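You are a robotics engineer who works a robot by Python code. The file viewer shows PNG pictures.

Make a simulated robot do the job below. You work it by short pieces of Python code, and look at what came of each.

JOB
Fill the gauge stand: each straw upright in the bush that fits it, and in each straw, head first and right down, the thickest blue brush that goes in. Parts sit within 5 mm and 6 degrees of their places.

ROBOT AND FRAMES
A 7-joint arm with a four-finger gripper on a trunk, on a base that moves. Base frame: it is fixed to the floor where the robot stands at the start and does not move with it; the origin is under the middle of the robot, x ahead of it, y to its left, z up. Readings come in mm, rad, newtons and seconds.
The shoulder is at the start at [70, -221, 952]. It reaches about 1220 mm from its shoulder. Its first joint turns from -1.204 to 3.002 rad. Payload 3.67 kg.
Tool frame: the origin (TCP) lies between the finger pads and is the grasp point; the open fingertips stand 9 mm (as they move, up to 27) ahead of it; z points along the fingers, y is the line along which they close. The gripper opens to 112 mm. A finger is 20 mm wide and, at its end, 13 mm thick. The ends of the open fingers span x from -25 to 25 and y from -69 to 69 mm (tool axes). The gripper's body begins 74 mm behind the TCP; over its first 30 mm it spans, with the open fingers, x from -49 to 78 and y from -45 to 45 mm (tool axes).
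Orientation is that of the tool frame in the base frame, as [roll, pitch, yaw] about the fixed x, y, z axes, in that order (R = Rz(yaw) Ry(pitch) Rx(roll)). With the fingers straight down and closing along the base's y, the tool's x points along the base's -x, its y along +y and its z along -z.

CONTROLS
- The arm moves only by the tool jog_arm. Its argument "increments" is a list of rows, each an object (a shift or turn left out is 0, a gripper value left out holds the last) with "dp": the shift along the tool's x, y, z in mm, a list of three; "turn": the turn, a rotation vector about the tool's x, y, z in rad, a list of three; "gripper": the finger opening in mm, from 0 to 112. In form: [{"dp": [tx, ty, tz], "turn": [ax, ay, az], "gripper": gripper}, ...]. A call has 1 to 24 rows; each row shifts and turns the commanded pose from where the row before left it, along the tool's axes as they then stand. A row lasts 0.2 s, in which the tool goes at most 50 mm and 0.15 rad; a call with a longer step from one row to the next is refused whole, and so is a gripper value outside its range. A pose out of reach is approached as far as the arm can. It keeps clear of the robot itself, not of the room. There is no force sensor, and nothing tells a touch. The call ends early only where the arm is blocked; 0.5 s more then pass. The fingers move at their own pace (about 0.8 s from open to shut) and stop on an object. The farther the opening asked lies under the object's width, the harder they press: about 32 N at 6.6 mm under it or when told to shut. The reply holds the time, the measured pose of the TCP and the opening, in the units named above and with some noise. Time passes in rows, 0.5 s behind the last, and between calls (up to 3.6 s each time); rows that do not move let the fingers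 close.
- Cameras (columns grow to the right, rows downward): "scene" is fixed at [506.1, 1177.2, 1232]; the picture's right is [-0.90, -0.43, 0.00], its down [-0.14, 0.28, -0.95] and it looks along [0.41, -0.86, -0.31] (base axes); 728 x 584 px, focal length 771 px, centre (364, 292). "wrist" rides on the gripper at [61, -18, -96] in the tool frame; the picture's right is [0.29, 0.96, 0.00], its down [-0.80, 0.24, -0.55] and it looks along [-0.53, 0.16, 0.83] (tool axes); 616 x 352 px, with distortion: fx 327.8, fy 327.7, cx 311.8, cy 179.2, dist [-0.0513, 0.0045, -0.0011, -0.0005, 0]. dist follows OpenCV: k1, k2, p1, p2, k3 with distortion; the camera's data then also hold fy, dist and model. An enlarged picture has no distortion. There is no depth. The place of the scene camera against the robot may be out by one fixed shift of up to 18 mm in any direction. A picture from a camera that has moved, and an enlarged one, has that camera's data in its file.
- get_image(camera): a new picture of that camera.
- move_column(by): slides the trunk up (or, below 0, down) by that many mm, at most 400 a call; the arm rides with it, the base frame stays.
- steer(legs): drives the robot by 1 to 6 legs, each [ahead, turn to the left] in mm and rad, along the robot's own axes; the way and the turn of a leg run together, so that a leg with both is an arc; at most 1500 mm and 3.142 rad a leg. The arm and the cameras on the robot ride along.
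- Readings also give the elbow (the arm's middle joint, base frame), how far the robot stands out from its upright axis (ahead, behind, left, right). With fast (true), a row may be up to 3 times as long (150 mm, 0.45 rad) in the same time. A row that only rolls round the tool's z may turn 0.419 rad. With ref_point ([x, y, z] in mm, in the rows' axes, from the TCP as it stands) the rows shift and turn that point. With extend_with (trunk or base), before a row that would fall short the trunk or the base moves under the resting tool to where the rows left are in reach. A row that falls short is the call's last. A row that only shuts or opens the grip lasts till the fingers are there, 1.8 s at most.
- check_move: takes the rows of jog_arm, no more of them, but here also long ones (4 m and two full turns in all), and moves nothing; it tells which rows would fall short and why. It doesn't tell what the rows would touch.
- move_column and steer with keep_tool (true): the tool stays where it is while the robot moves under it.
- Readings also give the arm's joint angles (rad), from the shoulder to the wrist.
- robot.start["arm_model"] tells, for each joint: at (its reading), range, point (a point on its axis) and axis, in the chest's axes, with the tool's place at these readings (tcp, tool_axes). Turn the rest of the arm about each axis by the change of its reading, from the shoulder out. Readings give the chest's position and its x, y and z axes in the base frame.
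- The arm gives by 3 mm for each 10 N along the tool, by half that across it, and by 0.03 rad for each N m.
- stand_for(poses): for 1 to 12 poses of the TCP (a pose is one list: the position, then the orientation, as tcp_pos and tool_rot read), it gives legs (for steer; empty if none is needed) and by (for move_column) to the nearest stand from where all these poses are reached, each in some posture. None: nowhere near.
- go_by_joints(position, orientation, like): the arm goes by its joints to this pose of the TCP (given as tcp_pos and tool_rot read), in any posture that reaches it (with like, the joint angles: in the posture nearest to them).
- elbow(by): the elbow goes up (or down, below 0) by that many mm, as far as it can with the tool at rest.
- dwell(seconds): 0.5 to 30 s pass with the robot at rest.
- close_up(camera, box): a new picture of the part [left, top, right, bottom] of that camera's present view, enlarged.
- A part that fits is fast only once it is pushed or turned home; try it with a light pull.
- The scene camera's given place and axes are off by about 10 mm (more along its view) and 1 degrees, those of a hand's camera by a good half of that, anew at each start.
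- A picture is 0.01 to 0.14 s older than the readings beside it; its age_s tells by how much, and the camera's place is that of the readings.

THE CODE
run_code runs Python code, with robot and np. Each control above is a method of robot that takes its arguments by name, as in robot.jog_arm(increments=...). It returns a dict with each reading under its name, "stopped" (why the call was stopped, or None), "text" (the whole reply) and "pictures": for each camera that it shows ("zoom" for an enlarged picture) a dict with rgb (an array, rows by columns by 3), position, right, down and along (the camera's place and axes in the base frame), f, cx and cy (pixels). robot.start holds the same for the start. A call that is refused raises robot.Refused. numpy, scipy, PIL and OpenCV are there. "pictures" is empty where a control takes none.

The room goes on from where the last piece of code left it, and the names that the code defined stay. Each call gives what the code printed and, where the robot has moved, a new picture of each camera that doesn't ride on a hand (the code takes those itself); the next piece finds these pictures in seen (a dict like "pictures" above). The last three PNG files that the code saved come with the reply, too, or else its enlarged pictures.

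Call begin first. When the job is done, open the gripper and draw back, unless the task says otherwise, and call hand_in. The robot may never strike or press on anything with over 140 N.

Request:
begin()

```text
The code runs in /workdir/runs/start0.
time_s: 0.0
tcp_pos: [695.4, -52.5, 1105.8]
tool_rot: [-3.141, 0.0, 3.141]
grip_width: 112.1
joint angles: [2.379, 0.49, 1.192, 1.602, 2.265, 1.611, -2.154]
elbow: [406.2, -437.0, 1287.0]
trunk travel left (down, up): [-400.0, 440.0]
robot x, y, heading: [-0.6, -0.9, -0.001]
stands out: [751.0, 280.0, 300.0, 530.0]
chest position: [-0.0, -0.1, 951.3]
chest axes: [[1.0, 0.0, -0.0002], [0.0, 1.0, 0.0003], [0.0002, -0.0003, 1.0]]
at 0 s; pictures: scene
```

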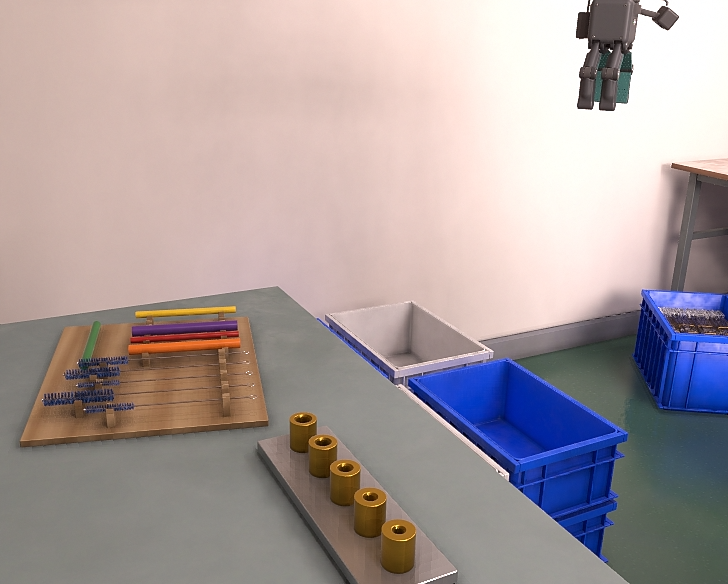

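```python
import json
print({k:v for k,v in robot.start.items() if k not in('pictures',)})
p=robot.start['pictures']['scene']
print({k:v for k,v in p.items() if k!='rgb'})
a=robot.close_up(camera='scene',box=[0,280,300,470])
b=robot.close_up(camera='scene',box=[240,400,480,584])
c=robot.get_image(camera='wrist')
from PIL import Image
def save(p,n): Image.fromarray(np.asarray(p['rgb']).astype(np.uint8)).save(n)
save(a['pictures']['zoom'],'a.png');save(b['pictures']['zoom'],'b.png');save(c['pictures']['wrist'],'c.png')
print({k:v for k,v in c['pictures']['wrist'].items() if k!='rgb'})
print({k:v for k,v in a['pictures']['zoom'].items() if k!='rgb'}, a['pictures']['zoom']['rgb'].shape)
```

```text
{'stopped': None, 'text': 'time_s: 0.0\ntcp_pos: [695.4, -52.5, 1105.8]\ntool_rot: [-3.141, 0.0, 3.141]\ngrip_width: 112.1\njoint angles: [2.379, 0.49, 1.192, 1.602, 2.265, 1.611, -2.154]\nelbow: [406.2, -437.0, 1287.0]\ntrunk travel left (down, up): [-400.0, 440.0]\nrobot x, y, heading: [-0.6, -0.9, -0.001]\nstands out: [751.0, 280.0, 300.0, 530.0]\nchest position: [-0.0, -0.1, 951.3]\nchest axes: [[1.0, 0.0, -0.0002], [0.0, 1.0, 0.0003], [0.0002, -0.0003, 1.0]]', 'time_s': 0.0, 'tcp_pos': [695.4, -52.5, 1105.8], 'tool_rot': [-3.141, 0.0, 3.141], 'grip_width': 112.1, 'joint angles': [2.379, 0.49, 1.192, 1.602, 2.265, 1.611, -2.154], 'elbow': [406.2, -437.0, 1287.0], 'trunk travel left (down, up)': [-400.0, 440.0], 'robot x, y, heading': [-0.6, -0.9, -0.001], 'stands out': [751.0, 280.0, 300.0, 530.0], 'chest position': [-0.0, -0.1, 951.3], 'chest axes': [[1.0, 0.0, -0.0002], [0.0, 1.0, 0.0003], [0.0002, -0.0003, 1.0]], 'arm_model': {'at': [2.37819, 0.49061, 1.19206, 1.60256, 2.26491, 1.61094, -2.15409], 'range': [[-1.15192, 2.96706], [-0.40143, 2.56563], [-2.56563, 2.56563], [0.03491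, 2.51327], [-2.86234, 2.86234], [-2.00713, 2.00713], [-3.00197, 3.00197]], 'point': [[69.8, -135.9, 0.1], [69.8, -221.2, 0.2], [164.9, -294.6, 99.6], [407.7, -436.1, 333.9], [515.1, -324.2, 363.5], [694.7, -52.0, 376.6], [694.7, -52.0, 321.6]], 'axis': [[0.0, -1.0, 0.0003], [0.7227, -0.0002, -0.6912], [0.6097, -0.4709, 0.6376], [-0.5511, 0.3263, 0.768], [0.5501, 0.8341, 0.0403], [-0.8348, 0.5505, 0.0], [0.0001, 0.0001, -1.0]], 'slides': [False, False, False, False, False, False, False], 'tcp': [694.7, -51.9, 155.1], 'tool_axes': [[-1.0, -0.0002, -0.0001], [-0.0002, 1.0, 0.0001], [0.0001, 0.0001, -1.0]]}}
{'position': array([ 506.1, 1177.2, 1232. ]), 'right': array([-0.9018, -0.4322,  0.    ]), 'down': array([-0.1352,  0.2821, -0.9498]), 'along': array([ 0.4105, -0.8565, -0.3128]), 'f': 770.8, 'cx': 364.0, 'cy': 292.0, 'age_s': 0.076}
{'position': array([ 633.2,  -71.5, 1202.8]), 'right': array([-0.289 ,  0.9573,  0.    ]), 'down': array([0.7963, 0.2404, 0.5552]), 'along': array([ 0.5314,  0.1605, -0.8317]), 'f': 327.8, 'cx': 311.8, 'cy': 179.2, 'fy': 327.7, 'dist': array([-0.0513,  0.0045, -0.0011, -0.0005,  0.    ]), 'model': 'radial', 'age_s': 0.099}
{'position': array([ 506.1, 1177.2, 1232. ]), 'right': array([-0.9018, -0.4322,  0.    ]), 'down': array([-0.1352,  0.2821, -0.9498]), 'along': array([ 0.4105, -0.8565, -0.3128]), 'f': 1870.4, 'cx': 883.3, 'cy': 90.6, 'age_s': 0.076} (584, 728, 3)
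at 0 s; pictures: a.png, b.png, c.png
```

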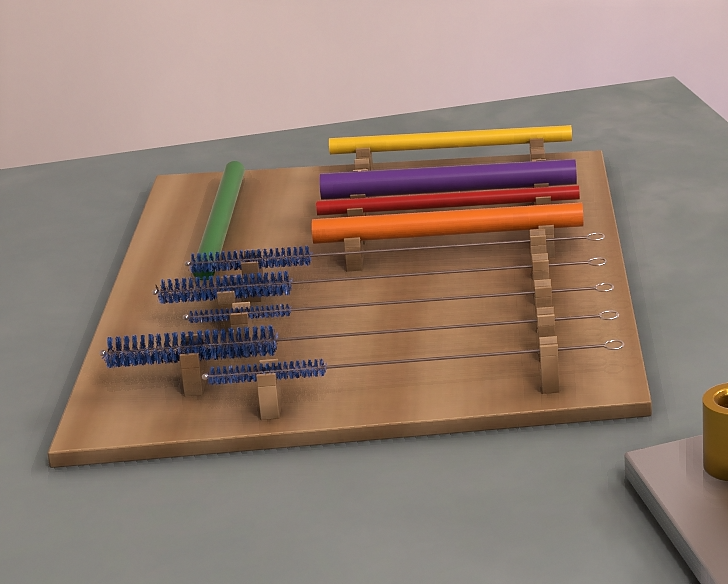

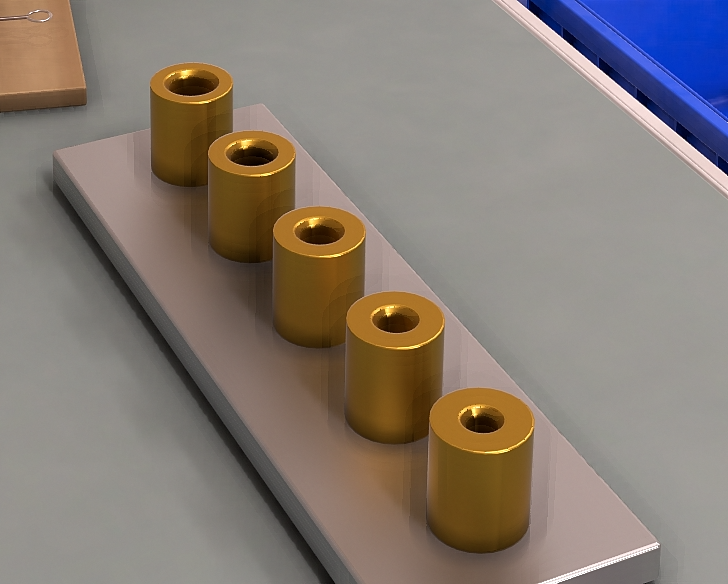

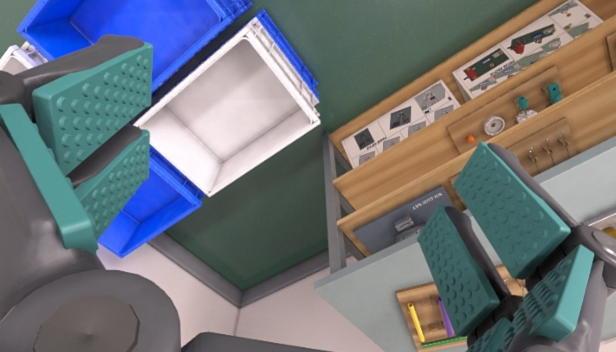

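```python
import cv2, math, time
from scipy.spatial.transform import Rotation as Rot
np.set_printoptions(precision=3,suppress=True,linewidth=160)
S={'last':robot.start}
def rpy2R(r): return Rot.from_euler('xyz',r).as_matrix()
def R2rpy(R): return Rot.from_matrix(R).as_euler('xyz')
def upd(r):
    if 'tcp_pos' in r: S['last']=r
    return r
def pose(r=None):
    r=r or S['last']; return np.array(r['tcp_pos'],float), rpy2R(r['tool_rot'])
def zoom(cam,box,n=None):
    r=robot.close_up(camera=cam,box=[int(round(x)) for x in box]); p=r['pictures']['zoom']
    if n: save(p,n)
    return p
def shot(cam,n=None):
    r=robot.get_image(camera=cam); p=r['pictures'][cam]
    if n: save(p,n)
    return p
z=zoom('wrist',[320,0,616,170],'a.png')
z=zoom('wrist',[320,180,616,352],'b.png')
print(c.keys())
print(a.keys())
```

```text
dict_keys(['stopped', 'text', 'taken', 'pictures'])
dict_keys(['stopped', 'text', '2.43 times; it has an f, cx and cy of its own', 'pictures'])
at 0 s; pictures: a.png, b.png
```

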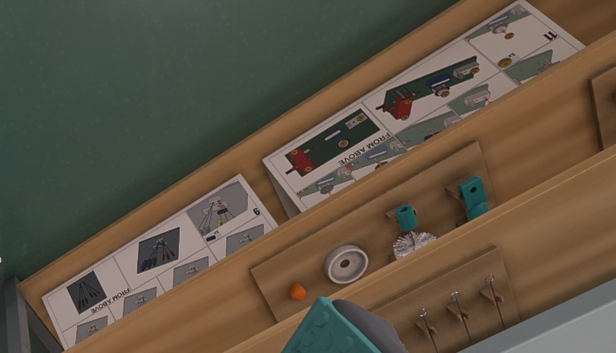

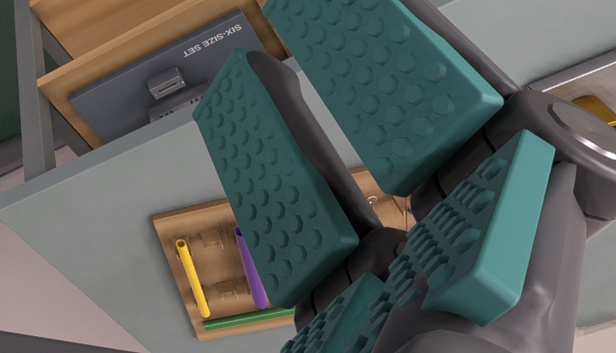

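```python
def ray(p,u,v):
    fx=p['f']; fy=p.get('fy',fx)
    if 'dist' in p and p['dist'] is not None and np.any(np.asarray(p['dist'])!=0):
        K=np.array([[fx,0,p['cx']],[0,fy,p['cy']],[0,0,1.]])
        x,y=cv2.undistortPoints(np.array([[[u,v]]],float),K,np.asarray(p['dist'],float))[0,0]
    else: x,y=(u-p['cx'])/fx,(v-p['cy'])/fy
    d=np.asarray(p['along'])+x*np.asarray(p['right'])+y*np.asarray(p['down'])
    return np.asarray(p['position'],float), d/np.linalg.norm(d)
def tri(*rays):
    A=np.zeros((3,3));b=np.zeros(3)
    for o,d in rays:
        M=np.eye(3)-np.outer(d,d);A+=M;b+=M@o
    X=np.linalg.solve(A,b)
    return X,np.array([np.linalg.norm(np.cross(X-o,d)) for o,d in rays])
def onz(p,u,v,z):
    o,d=ray(p,u,v); return o+d*(z-o[2])/d[2]
sc=robot.start['pictures']['scene']; w0=c['pictures']['wrist']
print(tri(ray(sc,278,287),ray(w0,315,287)))
print(tri(ray(sc,249,318),ray(z,151,215)))
print(tri(ray(sc,236,309),ray(z,181,243)))
print(tri(ray(sc,135,315),ray(z,204,314)))
```

```text
(array([1170.717,   94.849,  800.555]), array([28.991, 28.991]))
(array([1127.646,  251.243,  804.445]), array([26.385, 26.385]))
(array([1130.988,  280.954,  828.288]), array([25.495, 25.495]))
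(array([1247.192,  369.453,  826.927]), array([27.086, 27.086]))
at 0 s; pictures: none, as the robot has not moved
```

```python
P0,R0=pose(robot.start)
S['cp']=P0.copy(); S['cR']=R0.copy()
def rows_to(p0,Ra,p1,Rb,step=40,ang=0.12,grip=None,nmin=1):
    rv=Rot.from_matrix(Ra.T@Rb).as_rotvec()
    n=int(max(nmin,np.ceil(np.linalg.norm(p1-p0)/step),np.ceil(np.linalg.norm(rv)/ang)))
    rows=[];Rc=Ra.copy();dR=Rot.from_rotvec(rv/n).as_matrix()
    for i in range(n):
        row={'dp':[float(x) for x in Rc.T@((p1-p0)/n)],'turn':[float(x) for x in rv/n]}
        if grip is not None: row['gripper']=float(grip)
        rows.append(row);Rc=Rc@dR
    return rows
def brief(r):
    print('t',r.get('time_s'),'tcp',r.get('tcp_pos'),'rpy',r.get('tool_rot'),'g',r.get('grip_width'),'q',r.get('joint angles'),'el',r.get('elbow'),'stop',r.get('stopped'))
def jog(rows,**k):
    r=None
    for i in range(0,len(rows),24):
        r=upd(robot.jog_arm(increments=rows[i:i+24],**k))
        if r['stopped']: print('STOPPED',r['text']); break
    return r
def move(p1,Rb=None,step=40,ang=0.12,grip=None,q=False,nmin=1):
    p0,Ra=pose(); p1=np.array(p1,float); Rb=Ra if Rb is None else Rb
    r=jog(rows_to(p0,Ra,p1,Rb,step,ang,grip,nmin))
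    if not q: brief(r)
    return r
def Rdown(yaw,pitch=0):
    # fingers down; tool x points to heading yaw+180; pitch>0 swings fingers toward heading yaw
    return Rot.from_euler('z',yaw,degrees=True).as_matrix()@Rot.from_euler('y',-pitch,degrees=True).as_matrix()@np.diag([-1.,1,-1])
print(robot.check_move(increments=rows_to(P0,R0,np.array([620,300,1150.]),Rdown(25),400,1))['text'])
r=move([620,300,1150],Rdown(25))
print(r['text']); print(r['pictures'].keys())
w1=shot('wrist','a.png')
```

```text
every row is in reach
t 2.5 tcp [620.1, 300.0, 1150.9] rpy [-3.138, 0.002, -2.706] g 112.1 q [2.337, -0.082, 1.405, 1.203, 2.358, 1.66, -2.325] el [444.9, -143.3, 1306.0] stop None
time_s: 2.5
tcp_pos: [620.1, 300.0, 1150.9]
tool_rot: [-3.138, 0.002, -2.706]
grip_width: 112.1
joint angles: [2.337, -0.082, 1.405, 1.203, 2.358, 1.66, -2.325]
elbow: [444.9, -143.3, 1306.0]
joints allow a turn about the tool's z of: [5.585, -0.873]
trunk travel left (down, up): [-400.0, 440.0]
robot x, y, heading: [-0.6, -0.9, -0.001]
stands out: [673.0, 280.0, 380.0, 300.0]
chest position: [0.2, -0.3, 950.8]
chest axes: [[1.0, -0.0003, -0.0004], [0.0003, 1.0, 0.0006], [0.0004, -0.0006, 1.0]]
dict_keys([])
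at 2 s; pictures: scene, a.png
```

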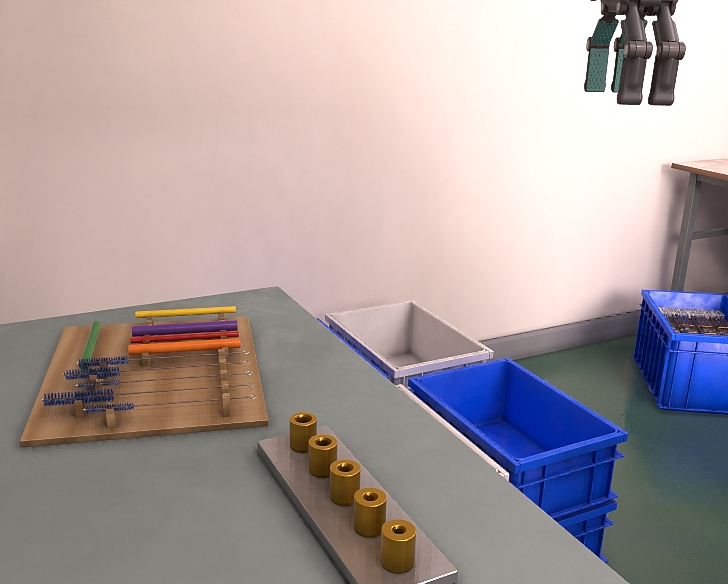

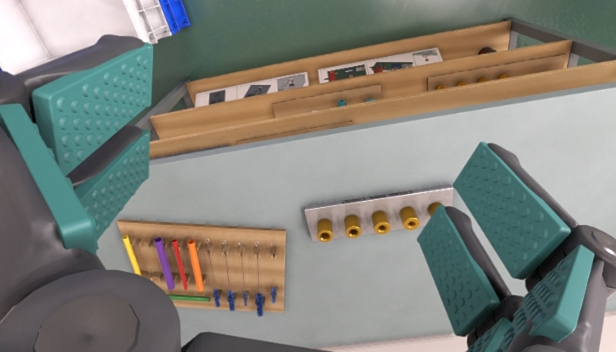

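```python
def saver(p,n): Image.fromarray(np.asarray(p['rgb']).astype(np.uint8)[::-1,::-1]).save(n)
z1=zoom('wrist',[295,165,465,262]);saver(z1,'a.png')
z2=zoom('wrist',[110,210,295,320]);saver(z2,'b.png')
print('shelf corner',tri(ray(w0,329,134),ray(w1,186,81)))
print('card',tri(ray(w0,342,140),ray(w1,195,94)),tri(ray(w0,441,80),ray(w1,307,72)))
print('board corner',tri(ray(z,151,215),ray(w1,117,221)))
for nm,uv in dict(e1=(150,160),e2=(610,88),b1=(117,221),b2=(286,229),b3=(284,311),s1=(304,209),s2=(452,187),s3=(316,243)).items(): print(nm,onz(w1,*uv,800))
print(onz(w1,512,18,150),onz(w1,186,81,150))
```

```text
shelf corner (array([1141.107,  150.016,   71.801]), array([1.836, 1.836]))
card (array([1143.822,  200.826,   97.539]), array([6.262, 6.262])) (array([827.619, 457.006,  74.395]), array([0.485, 0.485]))
board corner (array([1113.073,  249.127,  785.838]), array([2.662, 2.662]))
e1 [939.198 236.885 800.   ]
e2 [393.812 667.106 800.   ]
b1 [1100.408  249.428  800.   ]
b2 [907.393 490.505 800.   ]
b3 [1103.778  644.357  800.   ]
s1 [850.319 484.339 800.   ]
s2 [650.284 638.269 800.   ]
s3 [897.136 554.797 800.   ]
[259.667 803.094 150.   ] [1105.115  157.282  150.   ]
at 2 s; pictures: a.png, b.png
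```

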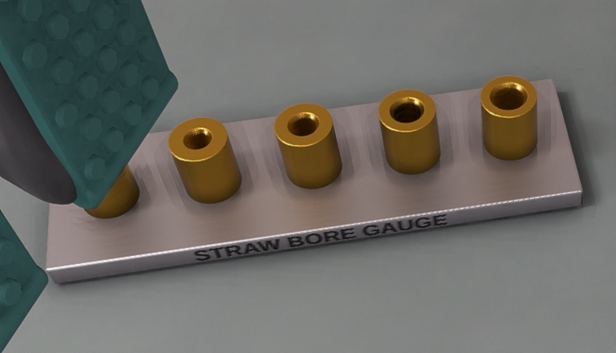

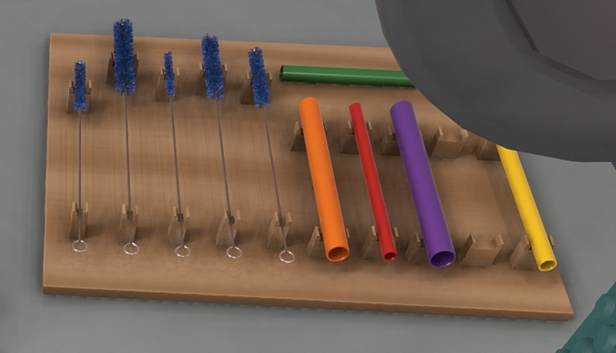

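```python
AM=robot.start['arm_model']
Qat=np.array(AM['at']);Qr=np.array(AM['range']);Qp=np.array(AM['point']);Qa=np.array(AM['axis']);Qa/=np.linalg.norm(Qa,axis=1)[:,None]
T0p=np.array(AM['tcp']);T0R=np.array(AM['tool_axes']).T
def fk(q,full=False):
    R=np.eye(3);t=np.zeros(3);pts=[];ax=[]
    for i in range(7):
        pts.append(R@Qp[i]+t);ax.append(R@Qa[i])
        Ri=Rot.from_rotvec(Qa[i]*(q[i]-Qat[i])).as_matrix()
        t=t+R@(Qp[i]-Ri@Qp[i]);R=R@Ri
    if full: return R@T0p+t,R@T0R,np.array(pts),np.array(ax)
    return R@T0p+t,R@T0R
print(fk(r['joint angles'])[0]+r['chest position'],R2rpy(fk(r['joint angles'])[1]))
print(np.round(fk(np.zeros(7),True)[2]),fk(np.zeros(7),True)[3])
for uv in [(20,22),(135,122),(262,12),(320,120),(208,195),(250,0),(130,118)]: print(uv,onz(w0,*uv,450))
print(tri(ray(w0,320,122),ray(sc,411,301)),tri(ray(w0,262,12),ray(sc,493,352)))
for uv in [(628,433),(505,360),(517,465)]: print(onz(sc,*uv,450),onz(sc,*uv,300))
```

```text
[ 618.604  300.455 1149.164] [-3.136 -0.001 -2.705]
[[   70.  -136.     0.]
 [   70.  -221.     0.]
 [   70.  -221.  -156.]
 [   33.  -221.  -520.]
 [   70.  -221.  -674.]
 [   70.  -221. -1000.]
 [   70.  -221. -1055.]] [[ 0. -1.  0.]
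 [-1.  0. -0.]
 [ 0. -0. -1.]
 [ 0.  1. -0.]
 [ 0. -0. -1.]
 [-0. -1.  0.]
 [ 0. -0. -1.]]
(20, 22) [ 904.781 -652.167  450.   ]
(135, 122) [1077.457 -400.457  450.   ]
(262, 12) [ 743.817 -146.182  450.   ]
(320, 120) [940.211  42.389 450.   ]
(208, 195) [1252.52  -195.401  450.   ]
(250, 0) [ 728.689 -174.631  450.   ]
(130, 118) [1069.835 -412.802  450.   ]
(array([894.693,  15.651, 778.088]), array([80.756, 80.756])) (array([ 782.918, -108.196,  681.649]), array([74.104, 74.104]))
[ 629.699 -354.394  450.   ] [ 653.407 -648.178  300.   ]
[ 966.731 -618.47   450.   ] [1055.088 -962.908  300.   ]
[ 805.166 -129.626  450.   ] [ 862.532 -380.296  300.   ]
at 2 s; pictures: none, as the robot has not moved
```

```python
r=move([620,-50,1150],Rdown(0))
r=upd(robot.steer(legs=[[0,0.227],[320,0],[0,0.675]]))
print(r['text'])
w2=shot('wrist','a.png')
```

```text
t 4.8 tcp [620.0, -50.3, 1148.5] rpy [3.135, -0.007, -3.141] g 112.1 q [2.464, 0.538, 1.243, 1.712, 2.339, 1.646, -2.066] el [372.0, -457.3, 1306.6] stop None
time_s: 9.8
tcp_pos: [726.8, 534.5, 1146.8]
tool_rot: [3.14, -0.005, -2.224]
grip_width: 112.1
joint angles: [2.463, 0.534, 1.241, 1.709, 2.337, 1.651, -2.066]
elbow: [899.7, 92.0, 1304.5]
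trunk travel left (down, up): [-400.0, 440.0]
robot x, y, heading: [311.6, 74.1, 0.915]
stands out: [678.0, 280.0, 300.0, 546.0]
chest position: [311.4, 73.2, 951.9]
chest axes: [[0.6081, 0.7939, -0.0003], [-0.7939, 0.6081, 0.0001], [0.0002, 0.0002, 1.0]]
at 10 s; pictures: scene, a.png
```

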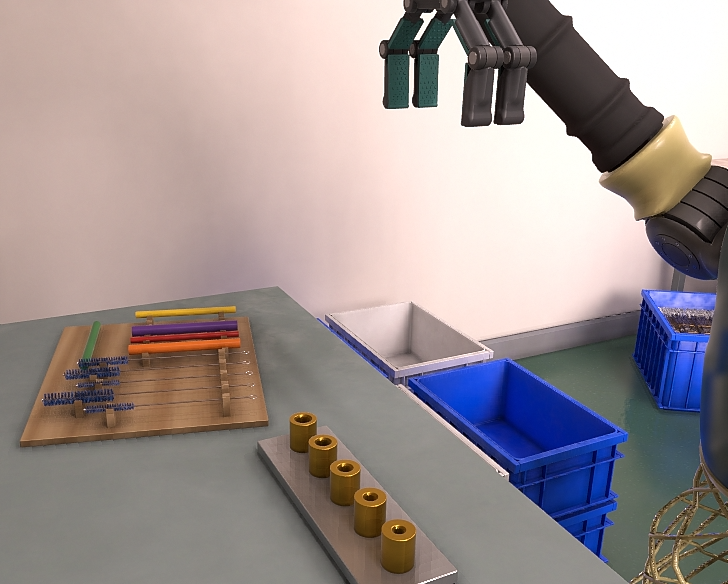

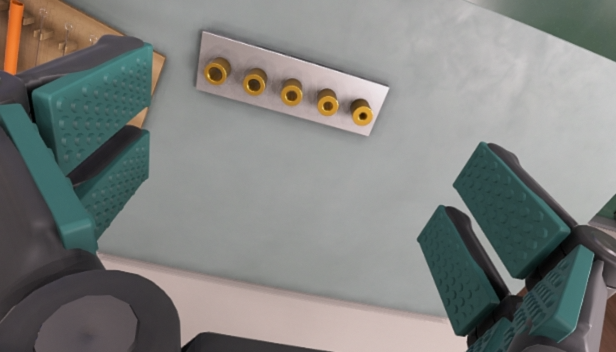

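```python
L=[]
t0=time.time()
for i in range(8):
    r=upd(robot.dwell(seconds=0.5)); p=shot('wrist')
    P,R=pose(r)
    print(r['tcp_pos'],r['tool_rot'],r['joint angles'],r['robot x, y, heading'],p['position'],p['along'],p['right'],R.T@(p['position']-P))
print(time.time()-t0)
rr=robot.get_image(camera='wrist');print(rr['text'],rr['taken'])
```

```text
[727.7, 533.7, 1147.9] [3.14, -0.005, -2.224] [2.463, 0.534, 1.243, 1.709, 2.337, 1.651, -2.066] [311.6, 74.0, 0.915] [ 704.5  475.2 1243.4] [ 0.192  0.515 -0.835] [-0.935  0.353  0.003] [ 61.033 -16.977 -95.223]
[727.7, 533.8, 1147.8] [3.14, -0.005, -2.224] [2.463, 0.534, 1.241, 1.709, 2.337, 1.651, -2.066] [311.6, 74.0, 0.915] [ 704.5  475.2 1243.4] [ 0.192  0.515 -0.835] [-0.935  0.353  0.003] [ 61.113 -17.037 -95.323]
[727.6, 533.8, 1147.8] [3.14, -0.005, -2.224] [2.463, 0.534, 1.241, 1.709, 2.337, 1.651, -2.066] [311.6, 74.0, 0.915] [ 704.5  475.2 1243.4] [ 0.192  0.515 -0.835] [-0.935  0.353  0.003] [ 61.053 -17.117 -95.323]
[727.6, 533.8, 1147.8] [3.14, -0.005, -2.224] [2.463, 0.534, 1.241, 1.709, 2.337, 1.651, -2.066] [311.6, 74.0, 0.915] [ 704.5  475.3 1243.4] [ 0.192  0.515 -0.835] [-0.935  0.353  0.003] [ 60.973 -17.056 -95.324]
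[727.7, 533.8, 1147.8] [3.14, -0.005, -2.224] [2.463, 0.534, 1.241, 1.709, 2.337, 1.651, -2.066] [311.6, 74.0, 0.915] [ 704.5  475.3 1243.4] [ 0.192  0.515 -0.835] [-0.935  0.353  0.003] [ 61.034 -16.977 -95.323]
[727.6, 533.8, 1147.8] [3.14, -0.005, -2.224] [2.463, 0.534, 1.241, 1.709, 2.337, 1.651, -2.066] [311.6, 74.0, 0.915] [ 704.5  475.3 1243.4] [ 0.192  0.515 -0.835] [-0.935  0.353  0.003] [ 60.973 -17.056 -95.324]
[727.6, 533.8, 1147.8] [3.14, -0.005, -2.224] [2.463, 0.534, 1.241, 1.709, 2.337, 1.651, -2.066] [311.6, 74.0, 0.915] [ 704.5  475.2 1243.4] [ 0.192  0.515 -0.835] [-0.935  0.353  0.003] [ 61.053 -17.117 -95.323]
[727.6, 533.8, 1147.8] [3.14, -0.005, -2.224] [2.463, 0.534, 1.241, 1.709, 2.337, 1.651, -2.066] [311.6, 74.0, 0.915] [ 704.5  475.3 1243.4] [ 0.192  0.515 -0.835] [-0.935  0.353  0.003] [ 60.973 -17.056 -95.324]
11.22742223739624
taken
at 14 s; pictures: scene
```

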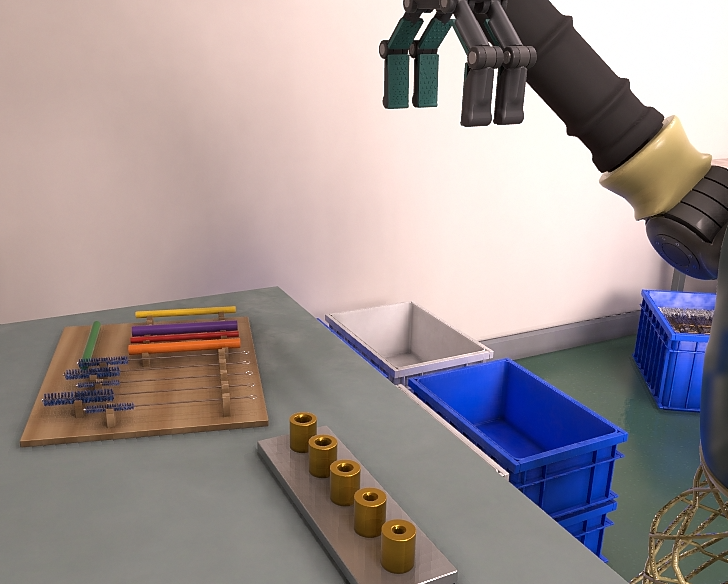

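```python
Ct=np.array([61.,-18,-96]); Al=np.array([-0.5314,0.1605,0.8317]); Rt=np.array([0.289,0.9573,0]); Dn=np.array([-0.7963,0.2404,-0.5552])
for uv in [(216,72),(254,83),(291,94),(327,105),(362,116)]: print(onz(w2,*uv,835))
print(tri(ray(w2,216,74),ray(w1,325,237)),tri(ray(w2,327,106),ray(w1,410,224)))
def aim(X,R,D,u=310,v=160):
    d=Al+Rt*(u-311.8)/327.8+Dn*(v-179.2)/327.8; d/=np.linalg.norm(d)
    return np.array(X)-R@(Ct+D*d)
def chk(p1,Rb):
    p0,Ra=pose(); t=robot.check_move(increments=rows_to(p0,Ra,np.array(p1,float),Rb,150,0.3))['text']; return t
def go(p1,Rb,**k):
    t=chk(p1,Rb)
    if 'every row is in reach' not in t: print('NOT MOVED',t); return None
    return move(p1,Rb,**k)
V=[]
def view(tag):
    p=shot('wrist'); d=dict(tag=tag,pic=p,read={k:v for k,v in S['last'].items() if k not in('pictures','text')},zooms=[]); V.append(d); return d
def proj(p,X):
    X=np.atleast_2d(X)-np.asarray(p['position']); z=X@np.asarray(p['along']); x=X@np.asarray(p['right'])/z; y=X@np.asarray(p['down'])/z
    if p.get('dist') is not None:
        k1,k2,p1,p2,k3=p['dist'];r2=x*x+y*y;f=1+k1*r2+k2*r2*r2
        x,y=x*f+2*p1*x*y+p2*(r2+2*x*x),y*f+p1*(r2+2*y*y)+2*p2*x*y
    return np.stack([p['cx']+p['f']*x,p['cy']+p.get('fy',p['f'])*y],1)
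Xc=onz(w2,291,94,830)
R=Rdown(52+17,0); print(aim(Xc,R,300))
r=go(aim(Xc,R,300,v=120),R)
d=view('b0');save(d['pic'],'a.png')
zz=zoom('wrist',[170,40,450,200],'b.png');d['zooms'].append(zz)
print({k:v for k,v in zz.items() if k!='rgb'})
```

```text
[853.101 536.202 835.   ]
[815.211 565.474 835.   ]
[777.274 595.078 835.   ]
[739.144 625.158 835.   ]
[700.672 655.859 835.   ]
(array([857.846, 540.014, 824.932]), array([0.172, 0.172])) (array([740.929, 631.694, 820.639]), array([0.139, 0.139]))
[770.487 508.81  992.835]
t 15.2 tcp [772.1, 539.6, 1008.2] rpy [-3.141, 0.001, -1.938] g 112.1 q [2.297, 0.623, 1.213, 1.852, 2.149, 1.518, -2.323] el [953.8, 93.3, 1235.4] stop None
{'position': array([ 766.8,  477.5, 1104.6]), 'right': array([-0.997,  0.075, -0.   ]), 'down': array([0.063, 0.83 , 0.555]), 'along': array([ 0.042,  0.553, -0.832]), 'f': 708.4, 'cx': 311.7, 'cy': 306.7, 'age_s': 0.07}
at 15 s; pictures: scene, a.png, b.png
```

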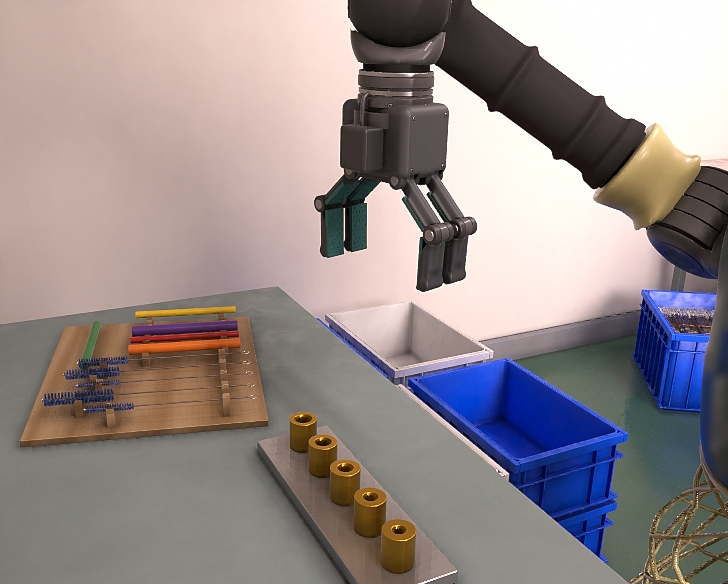

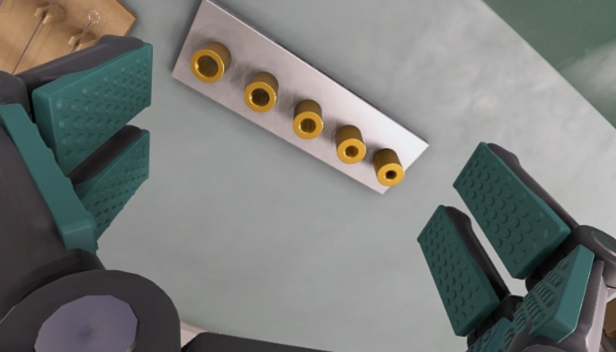

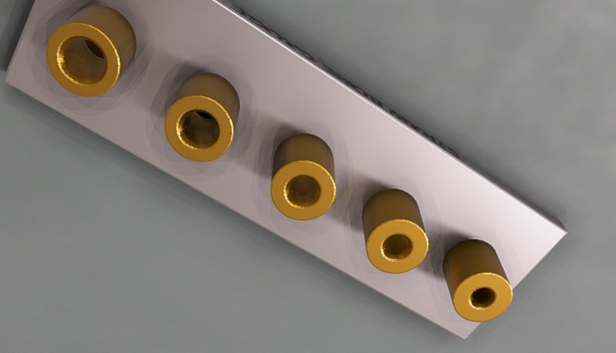

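```python
B0=np.array([[857.8,540,823],[818.8,570.5,823],[779.8,601,823],[740.9,631.6,823],[702,662,823]])
def boxof(p,X,m=22):
    uv=proj(p,X);lo=uv.min(0)-m;hi=uv.max(0)+m
    H,W=p['rgb'].shape[:2]
    return [max(0,lo[0]),max(0,lo[1]),min(W,hi[0]),min(H,hi[1])]
def bview(tag,yaw,pitch,D,u=305,v=120,roll=0):
    R=Rdown(yaw,pitch)@Rot.from_euler('x',roll,degrees=True).as_matrix()
    r=go(aim(B0[2],R,D,u,v),R)
    if r is None: return
    upd(robot.dwell(seconds=0.5))
    d=view(tag); d['zooms'].append(zoom('wrist',boxof(d['pic'],B0))); return d
def sheet(ims,n,cols=2,scale=1):
    ims=[np.asarray(i).astype(np.uint8) for i in ims]
    h=max(i.shape[0] for i in ims);w=max(i.shape[1] for i in ims)
    rows=(len(ims)+cols-1)//cols;S_=np.zeros((rows*h,cols*w,3),np.uint8)
    for k,i in enumerate(ims): S_[(k//cols)*h:(k//cols)*h+i.shape[0],(k%cols)*w:(k%cols)*w+i.shape[1]]=i
    im=Image.fromarray(S_)
    if scale!=1: im=im.resize((int(im.width*scale),int(im.height*scale)),Image.LANCZOS)
    im.save(n)
for tag,a in dict(b1=(35,0,260),b2=(35,-28,250),b3=(0,-10,280),b4=(-45,0,290),b5=(-100,0,300),b6=(-145,0,260)).items(): bview(tag,*a)
sheet([d['zooms'][0]['rgb'] for d in V[1:]],'a.png')
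```

```text
t 17.4 tcp [749.6, 573.2, 965.1] rpy [3.138, -0.006, -2.528] g 112.1 q [2.316, 0.527, 1.098, 1.841, 2.178, 1.381, -1.738] el [930.6, 132.0, 1256.8] stop None
t 19.5 tcp [809.8, 616.0, 957.5] rpy [3.141, -0.487, -2.528] g 112.1 q [2.1, 0.482, 1.145, 1.445, 2.494, 1.686, -1.99] el [950.5, 196.4, 1179.3] stop None
t 21.8 tcp [760.8, 592.1, 989.8] rpy [-3.138, -0.17, -3.141] g 112.1 q [2.363, 0.503, 1.011, 1.728, 2.398, 1.344, -1.295] el [915.1, 129.2, 1272.3] stop None
t 24.2 tcp [735.1, 631.2, 993.7] rpy [-3.133, -0.002, 2.354] g 112.1 q [2.501, 0.288, 0.827, 1.684, 2.471, 1.246, -0.555] el [822.1, 173.7, 1342.7] stop None
t 26.7 tcp [779.8, 655.1, 1002.3] rpy [-3.137, 0.002, 1.391] g 112.1 q [2.491, 0.253, 0.756, 1.569, 2.517, 1.264, 0.295] el [814.1, 192.1, 1339.3] stop None
t 29.0 tcp [809.4, 629.8, 965.6] rpy [-3.14, -0.003, 0.611] g 112.1 q [2.513, 0.276, 0.661, 1.648, 2.522, 1.171, 1.026] el [818.8, 175.3, 1345.8] stop None
at 29 s; pictures: scene, a.png
```

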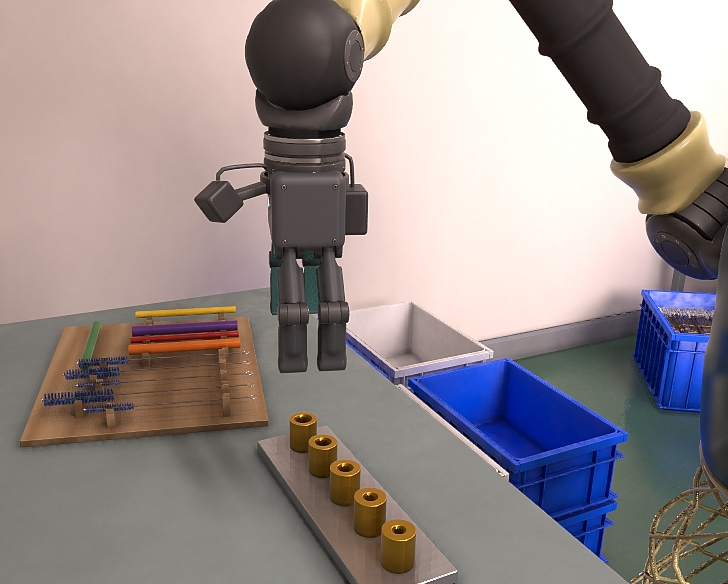

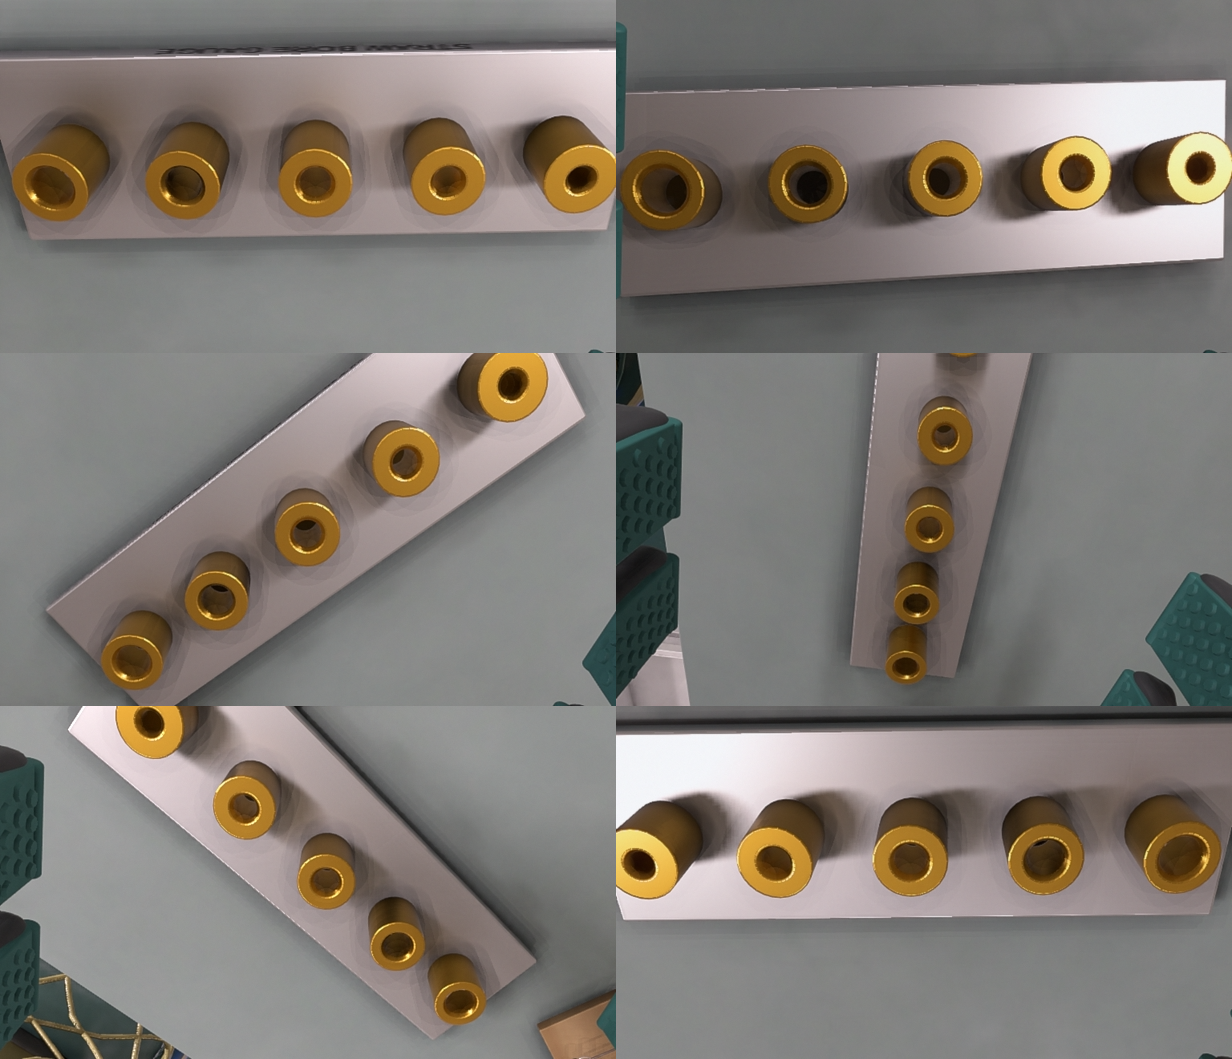

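```python
from scipy import ndimage as ndi, optimize as opt
def rectify(p,X0,half,res=0.2,e1=(1,0,0),e2=(0,-1,0),half2=None):
    half2=half2 or half
    a=np.arange(-half,half+1e-6,res);b=np.arange(-half2,half2+1e-6,res)
    A,B=np.meshgrid(a,b);X=np.asarray(X0)+A[...,None]*np.asarray(e1,float)+B[...,None]*np.asarray(e2,float)
    uv=proj(p,X.reshape(-1,3)).reshape(A.shape+(2,)).astype(np.float32)
    return cv2.remap(np.asarray(p['rgb']).astype(np.uint8),uv[...,0]-0.5,uv[...,1]-0.5,cv2.INTER_CUBIC)
def ringfit(p,X0,r0=13.5):
    res=0.2;half=28
    im=rectify(p,X0,half,res).astype(float); g=ndi.gaussian_filter(im[...,0]+im[...,1]-2*0.6*im[...,2],1.2)
    th=np.linspace(0,2*np.pi,120,endpoint=False);n=half/res
    def samp(cx,cy,r): return ndi.map_coordinates(g,[n+(cy+r*np.sin(th))/res,n+(cx+r*np.cos(th))/res],order=1)
    def sc(x):
        d=samp(x[0],x[1],x[2]-0.5)-samp(x[0],x[1],x[2]+0.5); return -np.mean(np.sign(d)*np.sqrt(np.abs(d)))
    best=min(((sc((x,y,r)),x,y,r) for x in np.arange(-10,10.1,0.7) for y in np.arange(-10,10.1,0.7) for r in (r0-0.7,r0,r0+0.7)))
    x=opt.minimize(sc,best[1:],method='Nelder-Mead',options=dict(xatol=0.01,fatol=1e-4,initial_simplex=np.array(best[1:])+np.vstack([np.zeros(3),0.4*np.eye(3)]))).x
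    vis=im.astype(np.uint8).copy();cv2.circle(vis,(int((n+x[0]/res)*16),int((n+x[1]/res)*16)),int(x[2]/res*16),(255,0,0),1,cv2.LINE_AA,4)
    return np.asarray(X0)+[x[0],-x[1],0],x[2],-sc(x),vis
ims=[]
for d in V:
    d['rings']={}
    for k in range(5):
        p=d['zooms'][0];X,rr_,s,vis=ringfit(p,B0[k]);ims.append(vis)
        d['rings'][k]=(proj(p,X)[0],rr_,s)
        print(d['tag'],k,X,round(rr_,2),round(s,1))
sheet(ims,'a.png',5,0.6)
```

```text
b0 0 [860.57  543.604 823.   ] 14.09 9.2
b0 1 [820.191 574.134 823.   ] 13.98 9.2
b0 2 [779.906 604.596 823.   ] 13.86 9.5
b0 3 [739.697 635.062 823.   ] 13.78 9.9
b0 4 [699.601 665.51  823.   ] 13.7 9.9
b1 0 [860.187 543.336 823.   ] 14.18 8.5
b1 1 [819.848 574.127 823.   ] 14.13 8.9
b1 2 [779.536 604.878 823.   ] 14.06 9.3
b1 3 [739.22  635.599 823.   ] 13.95 9.6
b1 4 [699.152 666.168 823.   ] 13.75 10.1
b2 0 [858.975 542.193 823.   ] 14.19 8.6
b2 1 [818.358 573.046 823.   ] 14.04 8.8
b2 2 [777.917 603.923 823.   ] 13.73 9.7
b2 3 [737.506 634.806 823.   ] 13.58 12.0
b2 4 [697.072 665.569 823.   ] 13.6 10.9
b3 0 [856.901 544.298 823.   ] 14.16 8.4
b3 1 [816.647 574.94  823.   ] 14.09 9.0
b3 2 [776.348 605.625 823.   ] 14.02 9.1
b3 3 [735.998 636.305 823.   ] 13.89 9.7
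b3 4 [695.871 667.044 823.   ] 13.69 9.3
b4 0 [857.722 547.802 823.   ] 14.2 6.4
b4 1 [817.73  578.317 823.   ] 14.22 7.5
b4 2 [777.51  608.983 823.   ] 14.19 7.7
b4 3 [737.063 639.742 823.   ] 14.06 8.1
b4 4 [699.882 669.014 823.   ] 10.98 1.0
b5 0 [858.053 550.057 823.   ] 13.94 7.9
b5 1 [818.171 580.413 823.   ] 13.92 8.6
b5 2 [778.104 610.804 823.   ] 13.85 9.0
b5 3 [738.037 641.246 823.   ] 13.79 9.6
b5 4 [698.056 671.427 823.   ] 13.44 7.3
b6 0 [861.349 549.861 823.   ] 13.92 8.6
b6 1 [821.152 580.52  823.   ] 13.83 9.3
b6 2 [781.03  611.114 823.   ] 13.76 9.6
b6 3 [740.924 641.658 823.   ] 13.6 10.6
b6 4 [700.875 672.089 823.   ] 13.41 8.8
at 29 s; pictures: a.png
```

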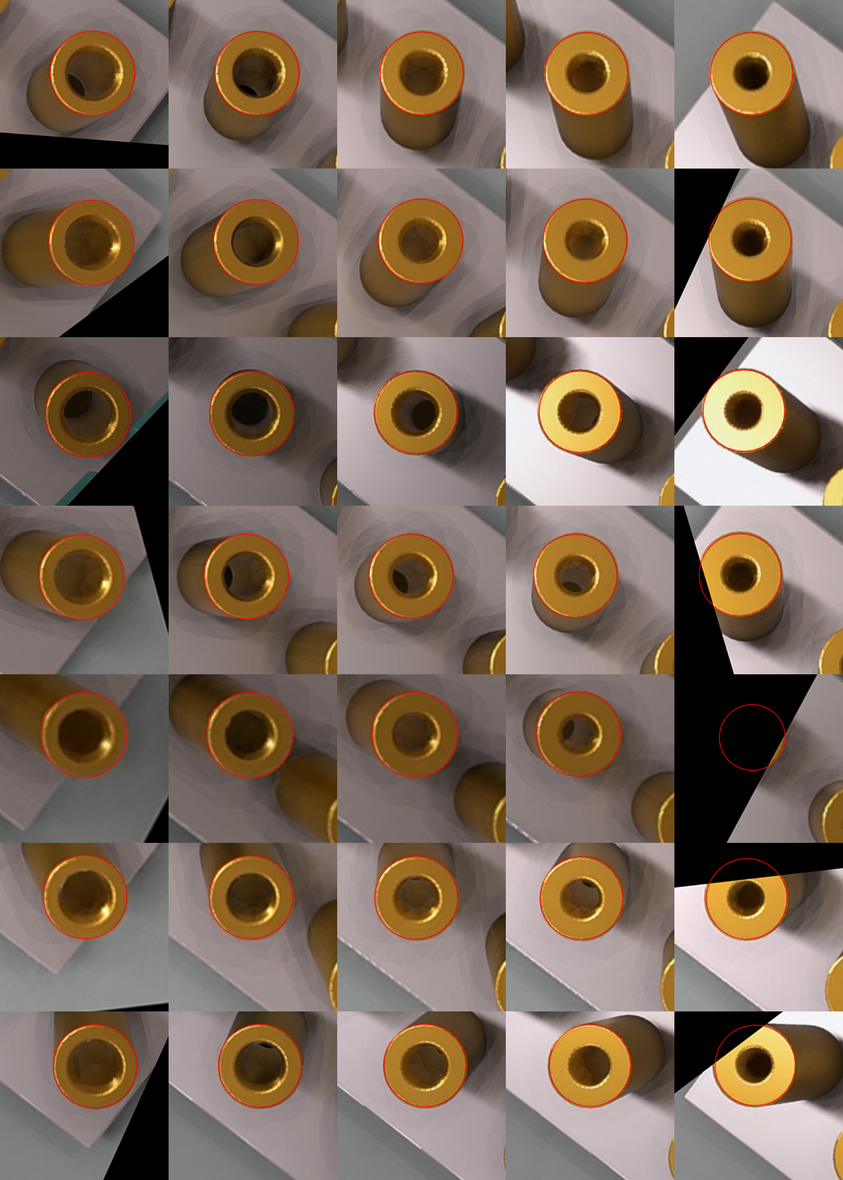

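```python
def camR(p):
    M=np.array([p['right'],p['down'],p['along']],float).T; U,_,Vt=np.linalg.svd(M); return U@Vt
Cn=camR(dict(right=Rt,down=Dn,along=Al))
def fkw(rd):
    p,R=fk(rd['joint angles']);A=np.array(rd['chest axes']).T
    return np.array(rd['chest position'])+A@p, A@R
for d in V:
    P,R=pose(d['read']);p=d['pic'];Pf,Rf=fkw(d['read'])
    print(d['tag'],R.T@(p['position']-P),Rot.from_matrix(R.T@camR(p)@Cn.T).as_rotvec()*1000,'fk',Pf-P,Rot.from_matrix(Rf@R.T).as_rotvec()*1000, d['zooms'][0]['position']-p['position'], d['read']['chest position'])
bad={('b4',4),('b5',4),('b6',4)}
def corr(p,m,base=None):
    # m: mount correction (3 shift, 3 rot) in camera axes
    Rc=camR(p);q=dict(p);q['position']=np.asarray(p['position'])+Rc@m[:3];Rn=Rc@Rot.from_rotvec(m[3:6]).as_matrix()
    q['right'],q['down'],q['along']=Rn.T;return q
def tcpcam(d,p):
    P,R=pose(d['read']);q=dict(p);q['position']=P+R@Ct;q['right'],q['down'],q['along']=(R@Cn).T;return q
def bushes(b): return np.array([[b[0]+(k-2)*b[4]*np.cos(b[3]),b[1]+(k-2)*b[4]*np.sin(b[3]),b[2]] for k in range(5)])
for mode in ('cam','tcp'):
    def res(x):
        m=x[:6];B=bushes(x[6:11]);o=[m[:3]/5,m[3:]/0.01]
        for i,d in enumerate(V):
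            n=x[11+6*i:17+6*i];o+=[n[:3]/0.5,n[3:]/0.002]
            p=d['zooms'][0] if mode=='cam' else tcpcam(d,d['zooms'][0])
            q=corr(p,m+n)
            for k in range(5):
                if (d['tag'],k) in bad: continue
                o.append((proj(q,B[k])[0]-d['rings'][k][0])/0.4)
        return np.concatenate(o)
    x0=np.r_[np.zeros(6),779,607,823,np.radians(142.7),50.5,np.zeros(6*len(V))]
    s=opt.least_squares(res,x0,x_scale='jac');x=s.x
    print(mode,s.cost,x[:3],x[3:6]*1000,x[6:11],np.sqrt(np.diag(np.linalg.inv(s.jac.T@s.jac)))[:11]);print(x[11:].reshape(-1,6)*[1,1,1,1e3,1e3,1e3])
```

```text
b0 [ 59.766 -17.405 -96.45 ] [-0.355  1.539  1.483] fk [0.316 1.146 1.178] [-0.309  0.428  0.194] [0. 0. 0.] [311.4, 73.0, 951.9]
b1 [ 59.821 -17.618 -95.107] [ 0.472 -0.229  3.697] fk [ 0.987  1.099 -0.347] [ 0.655 -1.595 -1.367] [0. 0. 0.] [311.5, 73.0, 951.7]
b2 [ 61.161 -18.165 -95.205] [2.523 3.333 1.101] fk [ 0.651 -0.454  1.062] [-1.369  1.83   1.555] [0. 0. 0.] [311.5, 73.0, 951.7]
b3 [ 61.664 -18.317 -95.48 ] [-0.14   1.595  0.631] fk [-1.419 -1.357 -1.93 ] [ 1.363  0.281 -0.389] [0. 0. 0.] [309.8, 71.0, 948.5]
b4 [ 59.535 -17.658 -96.955] [-1.529  1.247  1.513] fk [-0.413 -1.265 -0.296] [-0.429 -1.698  0.068] [0. 0. 0.] [310.3, 72.0, 952.2]
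b5 [ 59.895 -17.714 -93.98 ] [-2.224  3.464  0.308] fk [ 1.303  0.06  -1.424] [-1.177 -3.07   2.205] [0. 0. 0.] [311.2, 72.6, 951.0]
b6 [ 60.392 -18.512 -94.59 ] [-0.638  0.842 -1.526] fk [-0.498 -0.681  0.422] [-0.777  0.103  1.017] [0. 0. 0.] [310.2, 72.2, 952.1]
cam 6.2009381417732214 [0.481 3.012 0.482] [-3.877  1.034  4.276] [779.891 607.745 826.295   2.487  50.225] [0.771 1.232 3.076 0.004 0.004 0.007 0.317 0.316 1.641 0.007 0.502]
[[-0.263 -0.069  0.116  0.006 -1.707  1.093]
 [ 0.224 -0.224  0.085  0.86   1.355 -0.622]
 [ 0.193 -0.008  0.028  0.128  1.078 -0.614]
 [ 0.066  0.228  0.12  -0.987  0.366  0.258]
 [-0.4   -0.146  0.234  0.859 -1.865 -0.149]
 [ 0.094  0.043 -0.382 -0.361  0.711  0.624]
 [ 0.091  0.205 -0.197 -0.66   0.104 -0.42 ]]
tcp 7.677430240530562 [0.447 0.473 5.448] [-4.435  1.177  1.73 ] [779.5   607.718 822.265   2.49   50.09 ] [0.772 1.234 3.08  0.004 0.004 0.007 0.317 0.315 1.646 0.007 0.503]
[[-0.004  0.283 -0.247 -1.583 -0.32   1.524]
 [ 0.162 -0.051  0.339 -0.013  0.756  1.342]
 [-0.145 -0.017  0.047  0.28  -0.175 -1.814]
 [ 0.058 -0.208 -0.389  1.386  0.476  0.134]
 [-0.311  0.265  0.054 -1.383 -1.695  0.134]
 [ 0.394 -0.287  0.137  1.319  1.5    0.616]
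 [-0.148  0.02   0.114 -0.184 -0.495 -1.866]]
at 29 s; pictures: none, as the robot has not moved
```

```python
def gview(tag,X,R,D,u=305,v=140,boxes=()):
    r=go(aim(X,R,D,u,v),R)
    if r is None: return
    upd(robot.dwell(seconds=0.5))
    d=view(tag)
    for b in boxes: d['zooms'].append(zoom('wrist',b))
    return d
d=gview('t0',[1100,450,800],Rdown(-158,-30),400,boxes=[[160,40,450,240]])
save(d['pic'],'a.png');save(d['zooms'][0],'b.png')
```

```text
t 32.4 tcp [1061.4, 464.5, 1082.7] rpy [3.136, -0.521, 0.39] g 112.1 q [2.864, 0.471, 0.288, 1.772, 2.1, 0.977, 1.114] el [806.9, -18.1, 1394.1] stop None
at 33 s; pictures: scene, a.png, b.png
```

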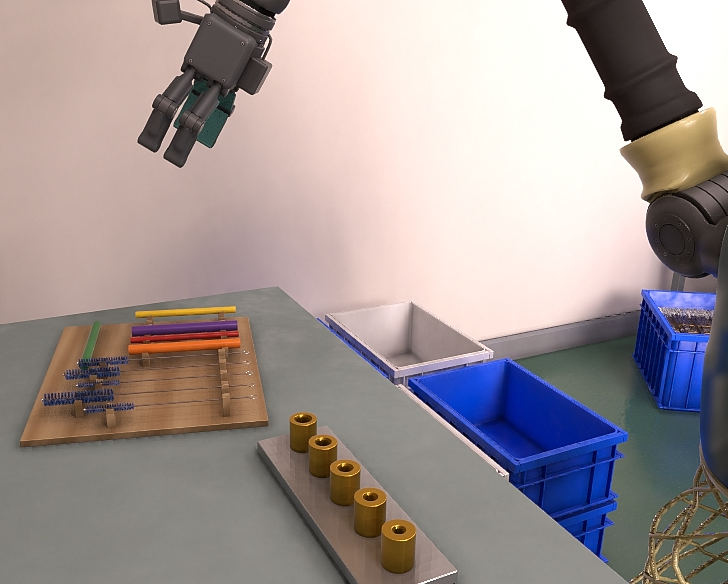

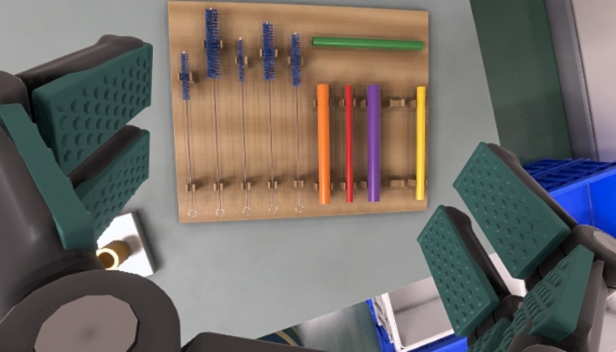

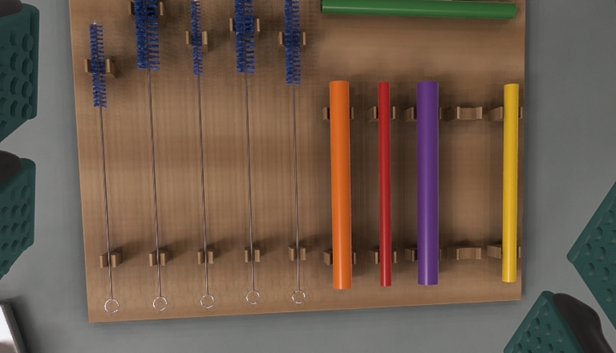

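```python
MNT=np.array([0.46,1.7,3.0,-0.0041,0.0011,0.003])
def avgcam(d,p,m=None):
    m=MNT if m is None else m
    t=tcpcam(d,p);Pf,Rf=fkw(d['read'])
    q=dict(p);q['position']=0.4*np.asarray(p['position'])+0.4*t['position']+0.2*(Pf+Rf@Ct)
    M=0.4*camR(p)+0.4*camR(t)+0.2*Rf@Cn;U,_,Vt=np.linalg.svd(M);q['right'],q['down'],q['along']=(U@Vt).T
    return corr(q,m)
t0v=V[-1];q=avgcam(t0v,t0v['pic'])
heads=onz(q,240,55,812);loops=onz(q,246,195,812);straws=onz(q,370,140,812);green=onz(q,368,44,790)
print(heads,loops,straws,green)
R=Rdown(-158,-30)
d=gview('heads',heads,R,200,v=130,boxes=[[170,50,440,210],[170,50,310,210],[300,50,440,210]])
d2=gview('loops',loops,R,200,v=130,boxes=[[170,50,440,210]])
d3=gview('straws',straws,R,230,v=130,boxes=[[170,0,440,260]])
d4=gview('green',green,R,230,v=130,boxes=[[170,50,440,210]])
sheet([d['zooms'][0]['rgb'],d2['zooms'][0]['rgb'],d3['zooms'][0]['rgb'],d4['zooms'][0]['rgb']],'a.png')
```

```text
[1128.934  563.194  812.   ] [1005.132  465.938  812.   ] [1144.208  385.501  812.   ] [1242.411  454.229  790.   ]
t 34.6 tcp [1106.6, 557.5, 897.1] rpy [3.14, -0.524, 0.382] g 112.1 q [2.534, 0.37, 0.26, 1.688, 1.965, 0.723, 1.3] el [857.4, 130.0, 1330.1] stop None
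t 36.5 tcp [982.1, 456.8, 896.1] rpy [-3.137, -0.525, 0.376] g 112.1 q [2.78, 0.314, 0.171, 2.093, 1.85, 0.62, 1.578] el [777.2, 63.7, 1403.9] stop None
t 38.3 tcp [1119.7, 382.6, 926.1] rpy [-3.134, -0.524, 0.385] g 112.1 q [2.834, 0.546, 0.042, 1.953, 1.874, 0.682, 1.229] el [845.2, -34.9, 1363.4] stop None
t 39.9 tcp [1215.6, 449.5, 904.1] rpy [3.134, -0.523, 0.387] g 112.1 q [2.597, 0.559, 0.15, 1.653, 1.951, 0.719, 1.079] el [900.6, 35.9, 1312.1] stop None
at 40 s; pictures: scene, a.png
```

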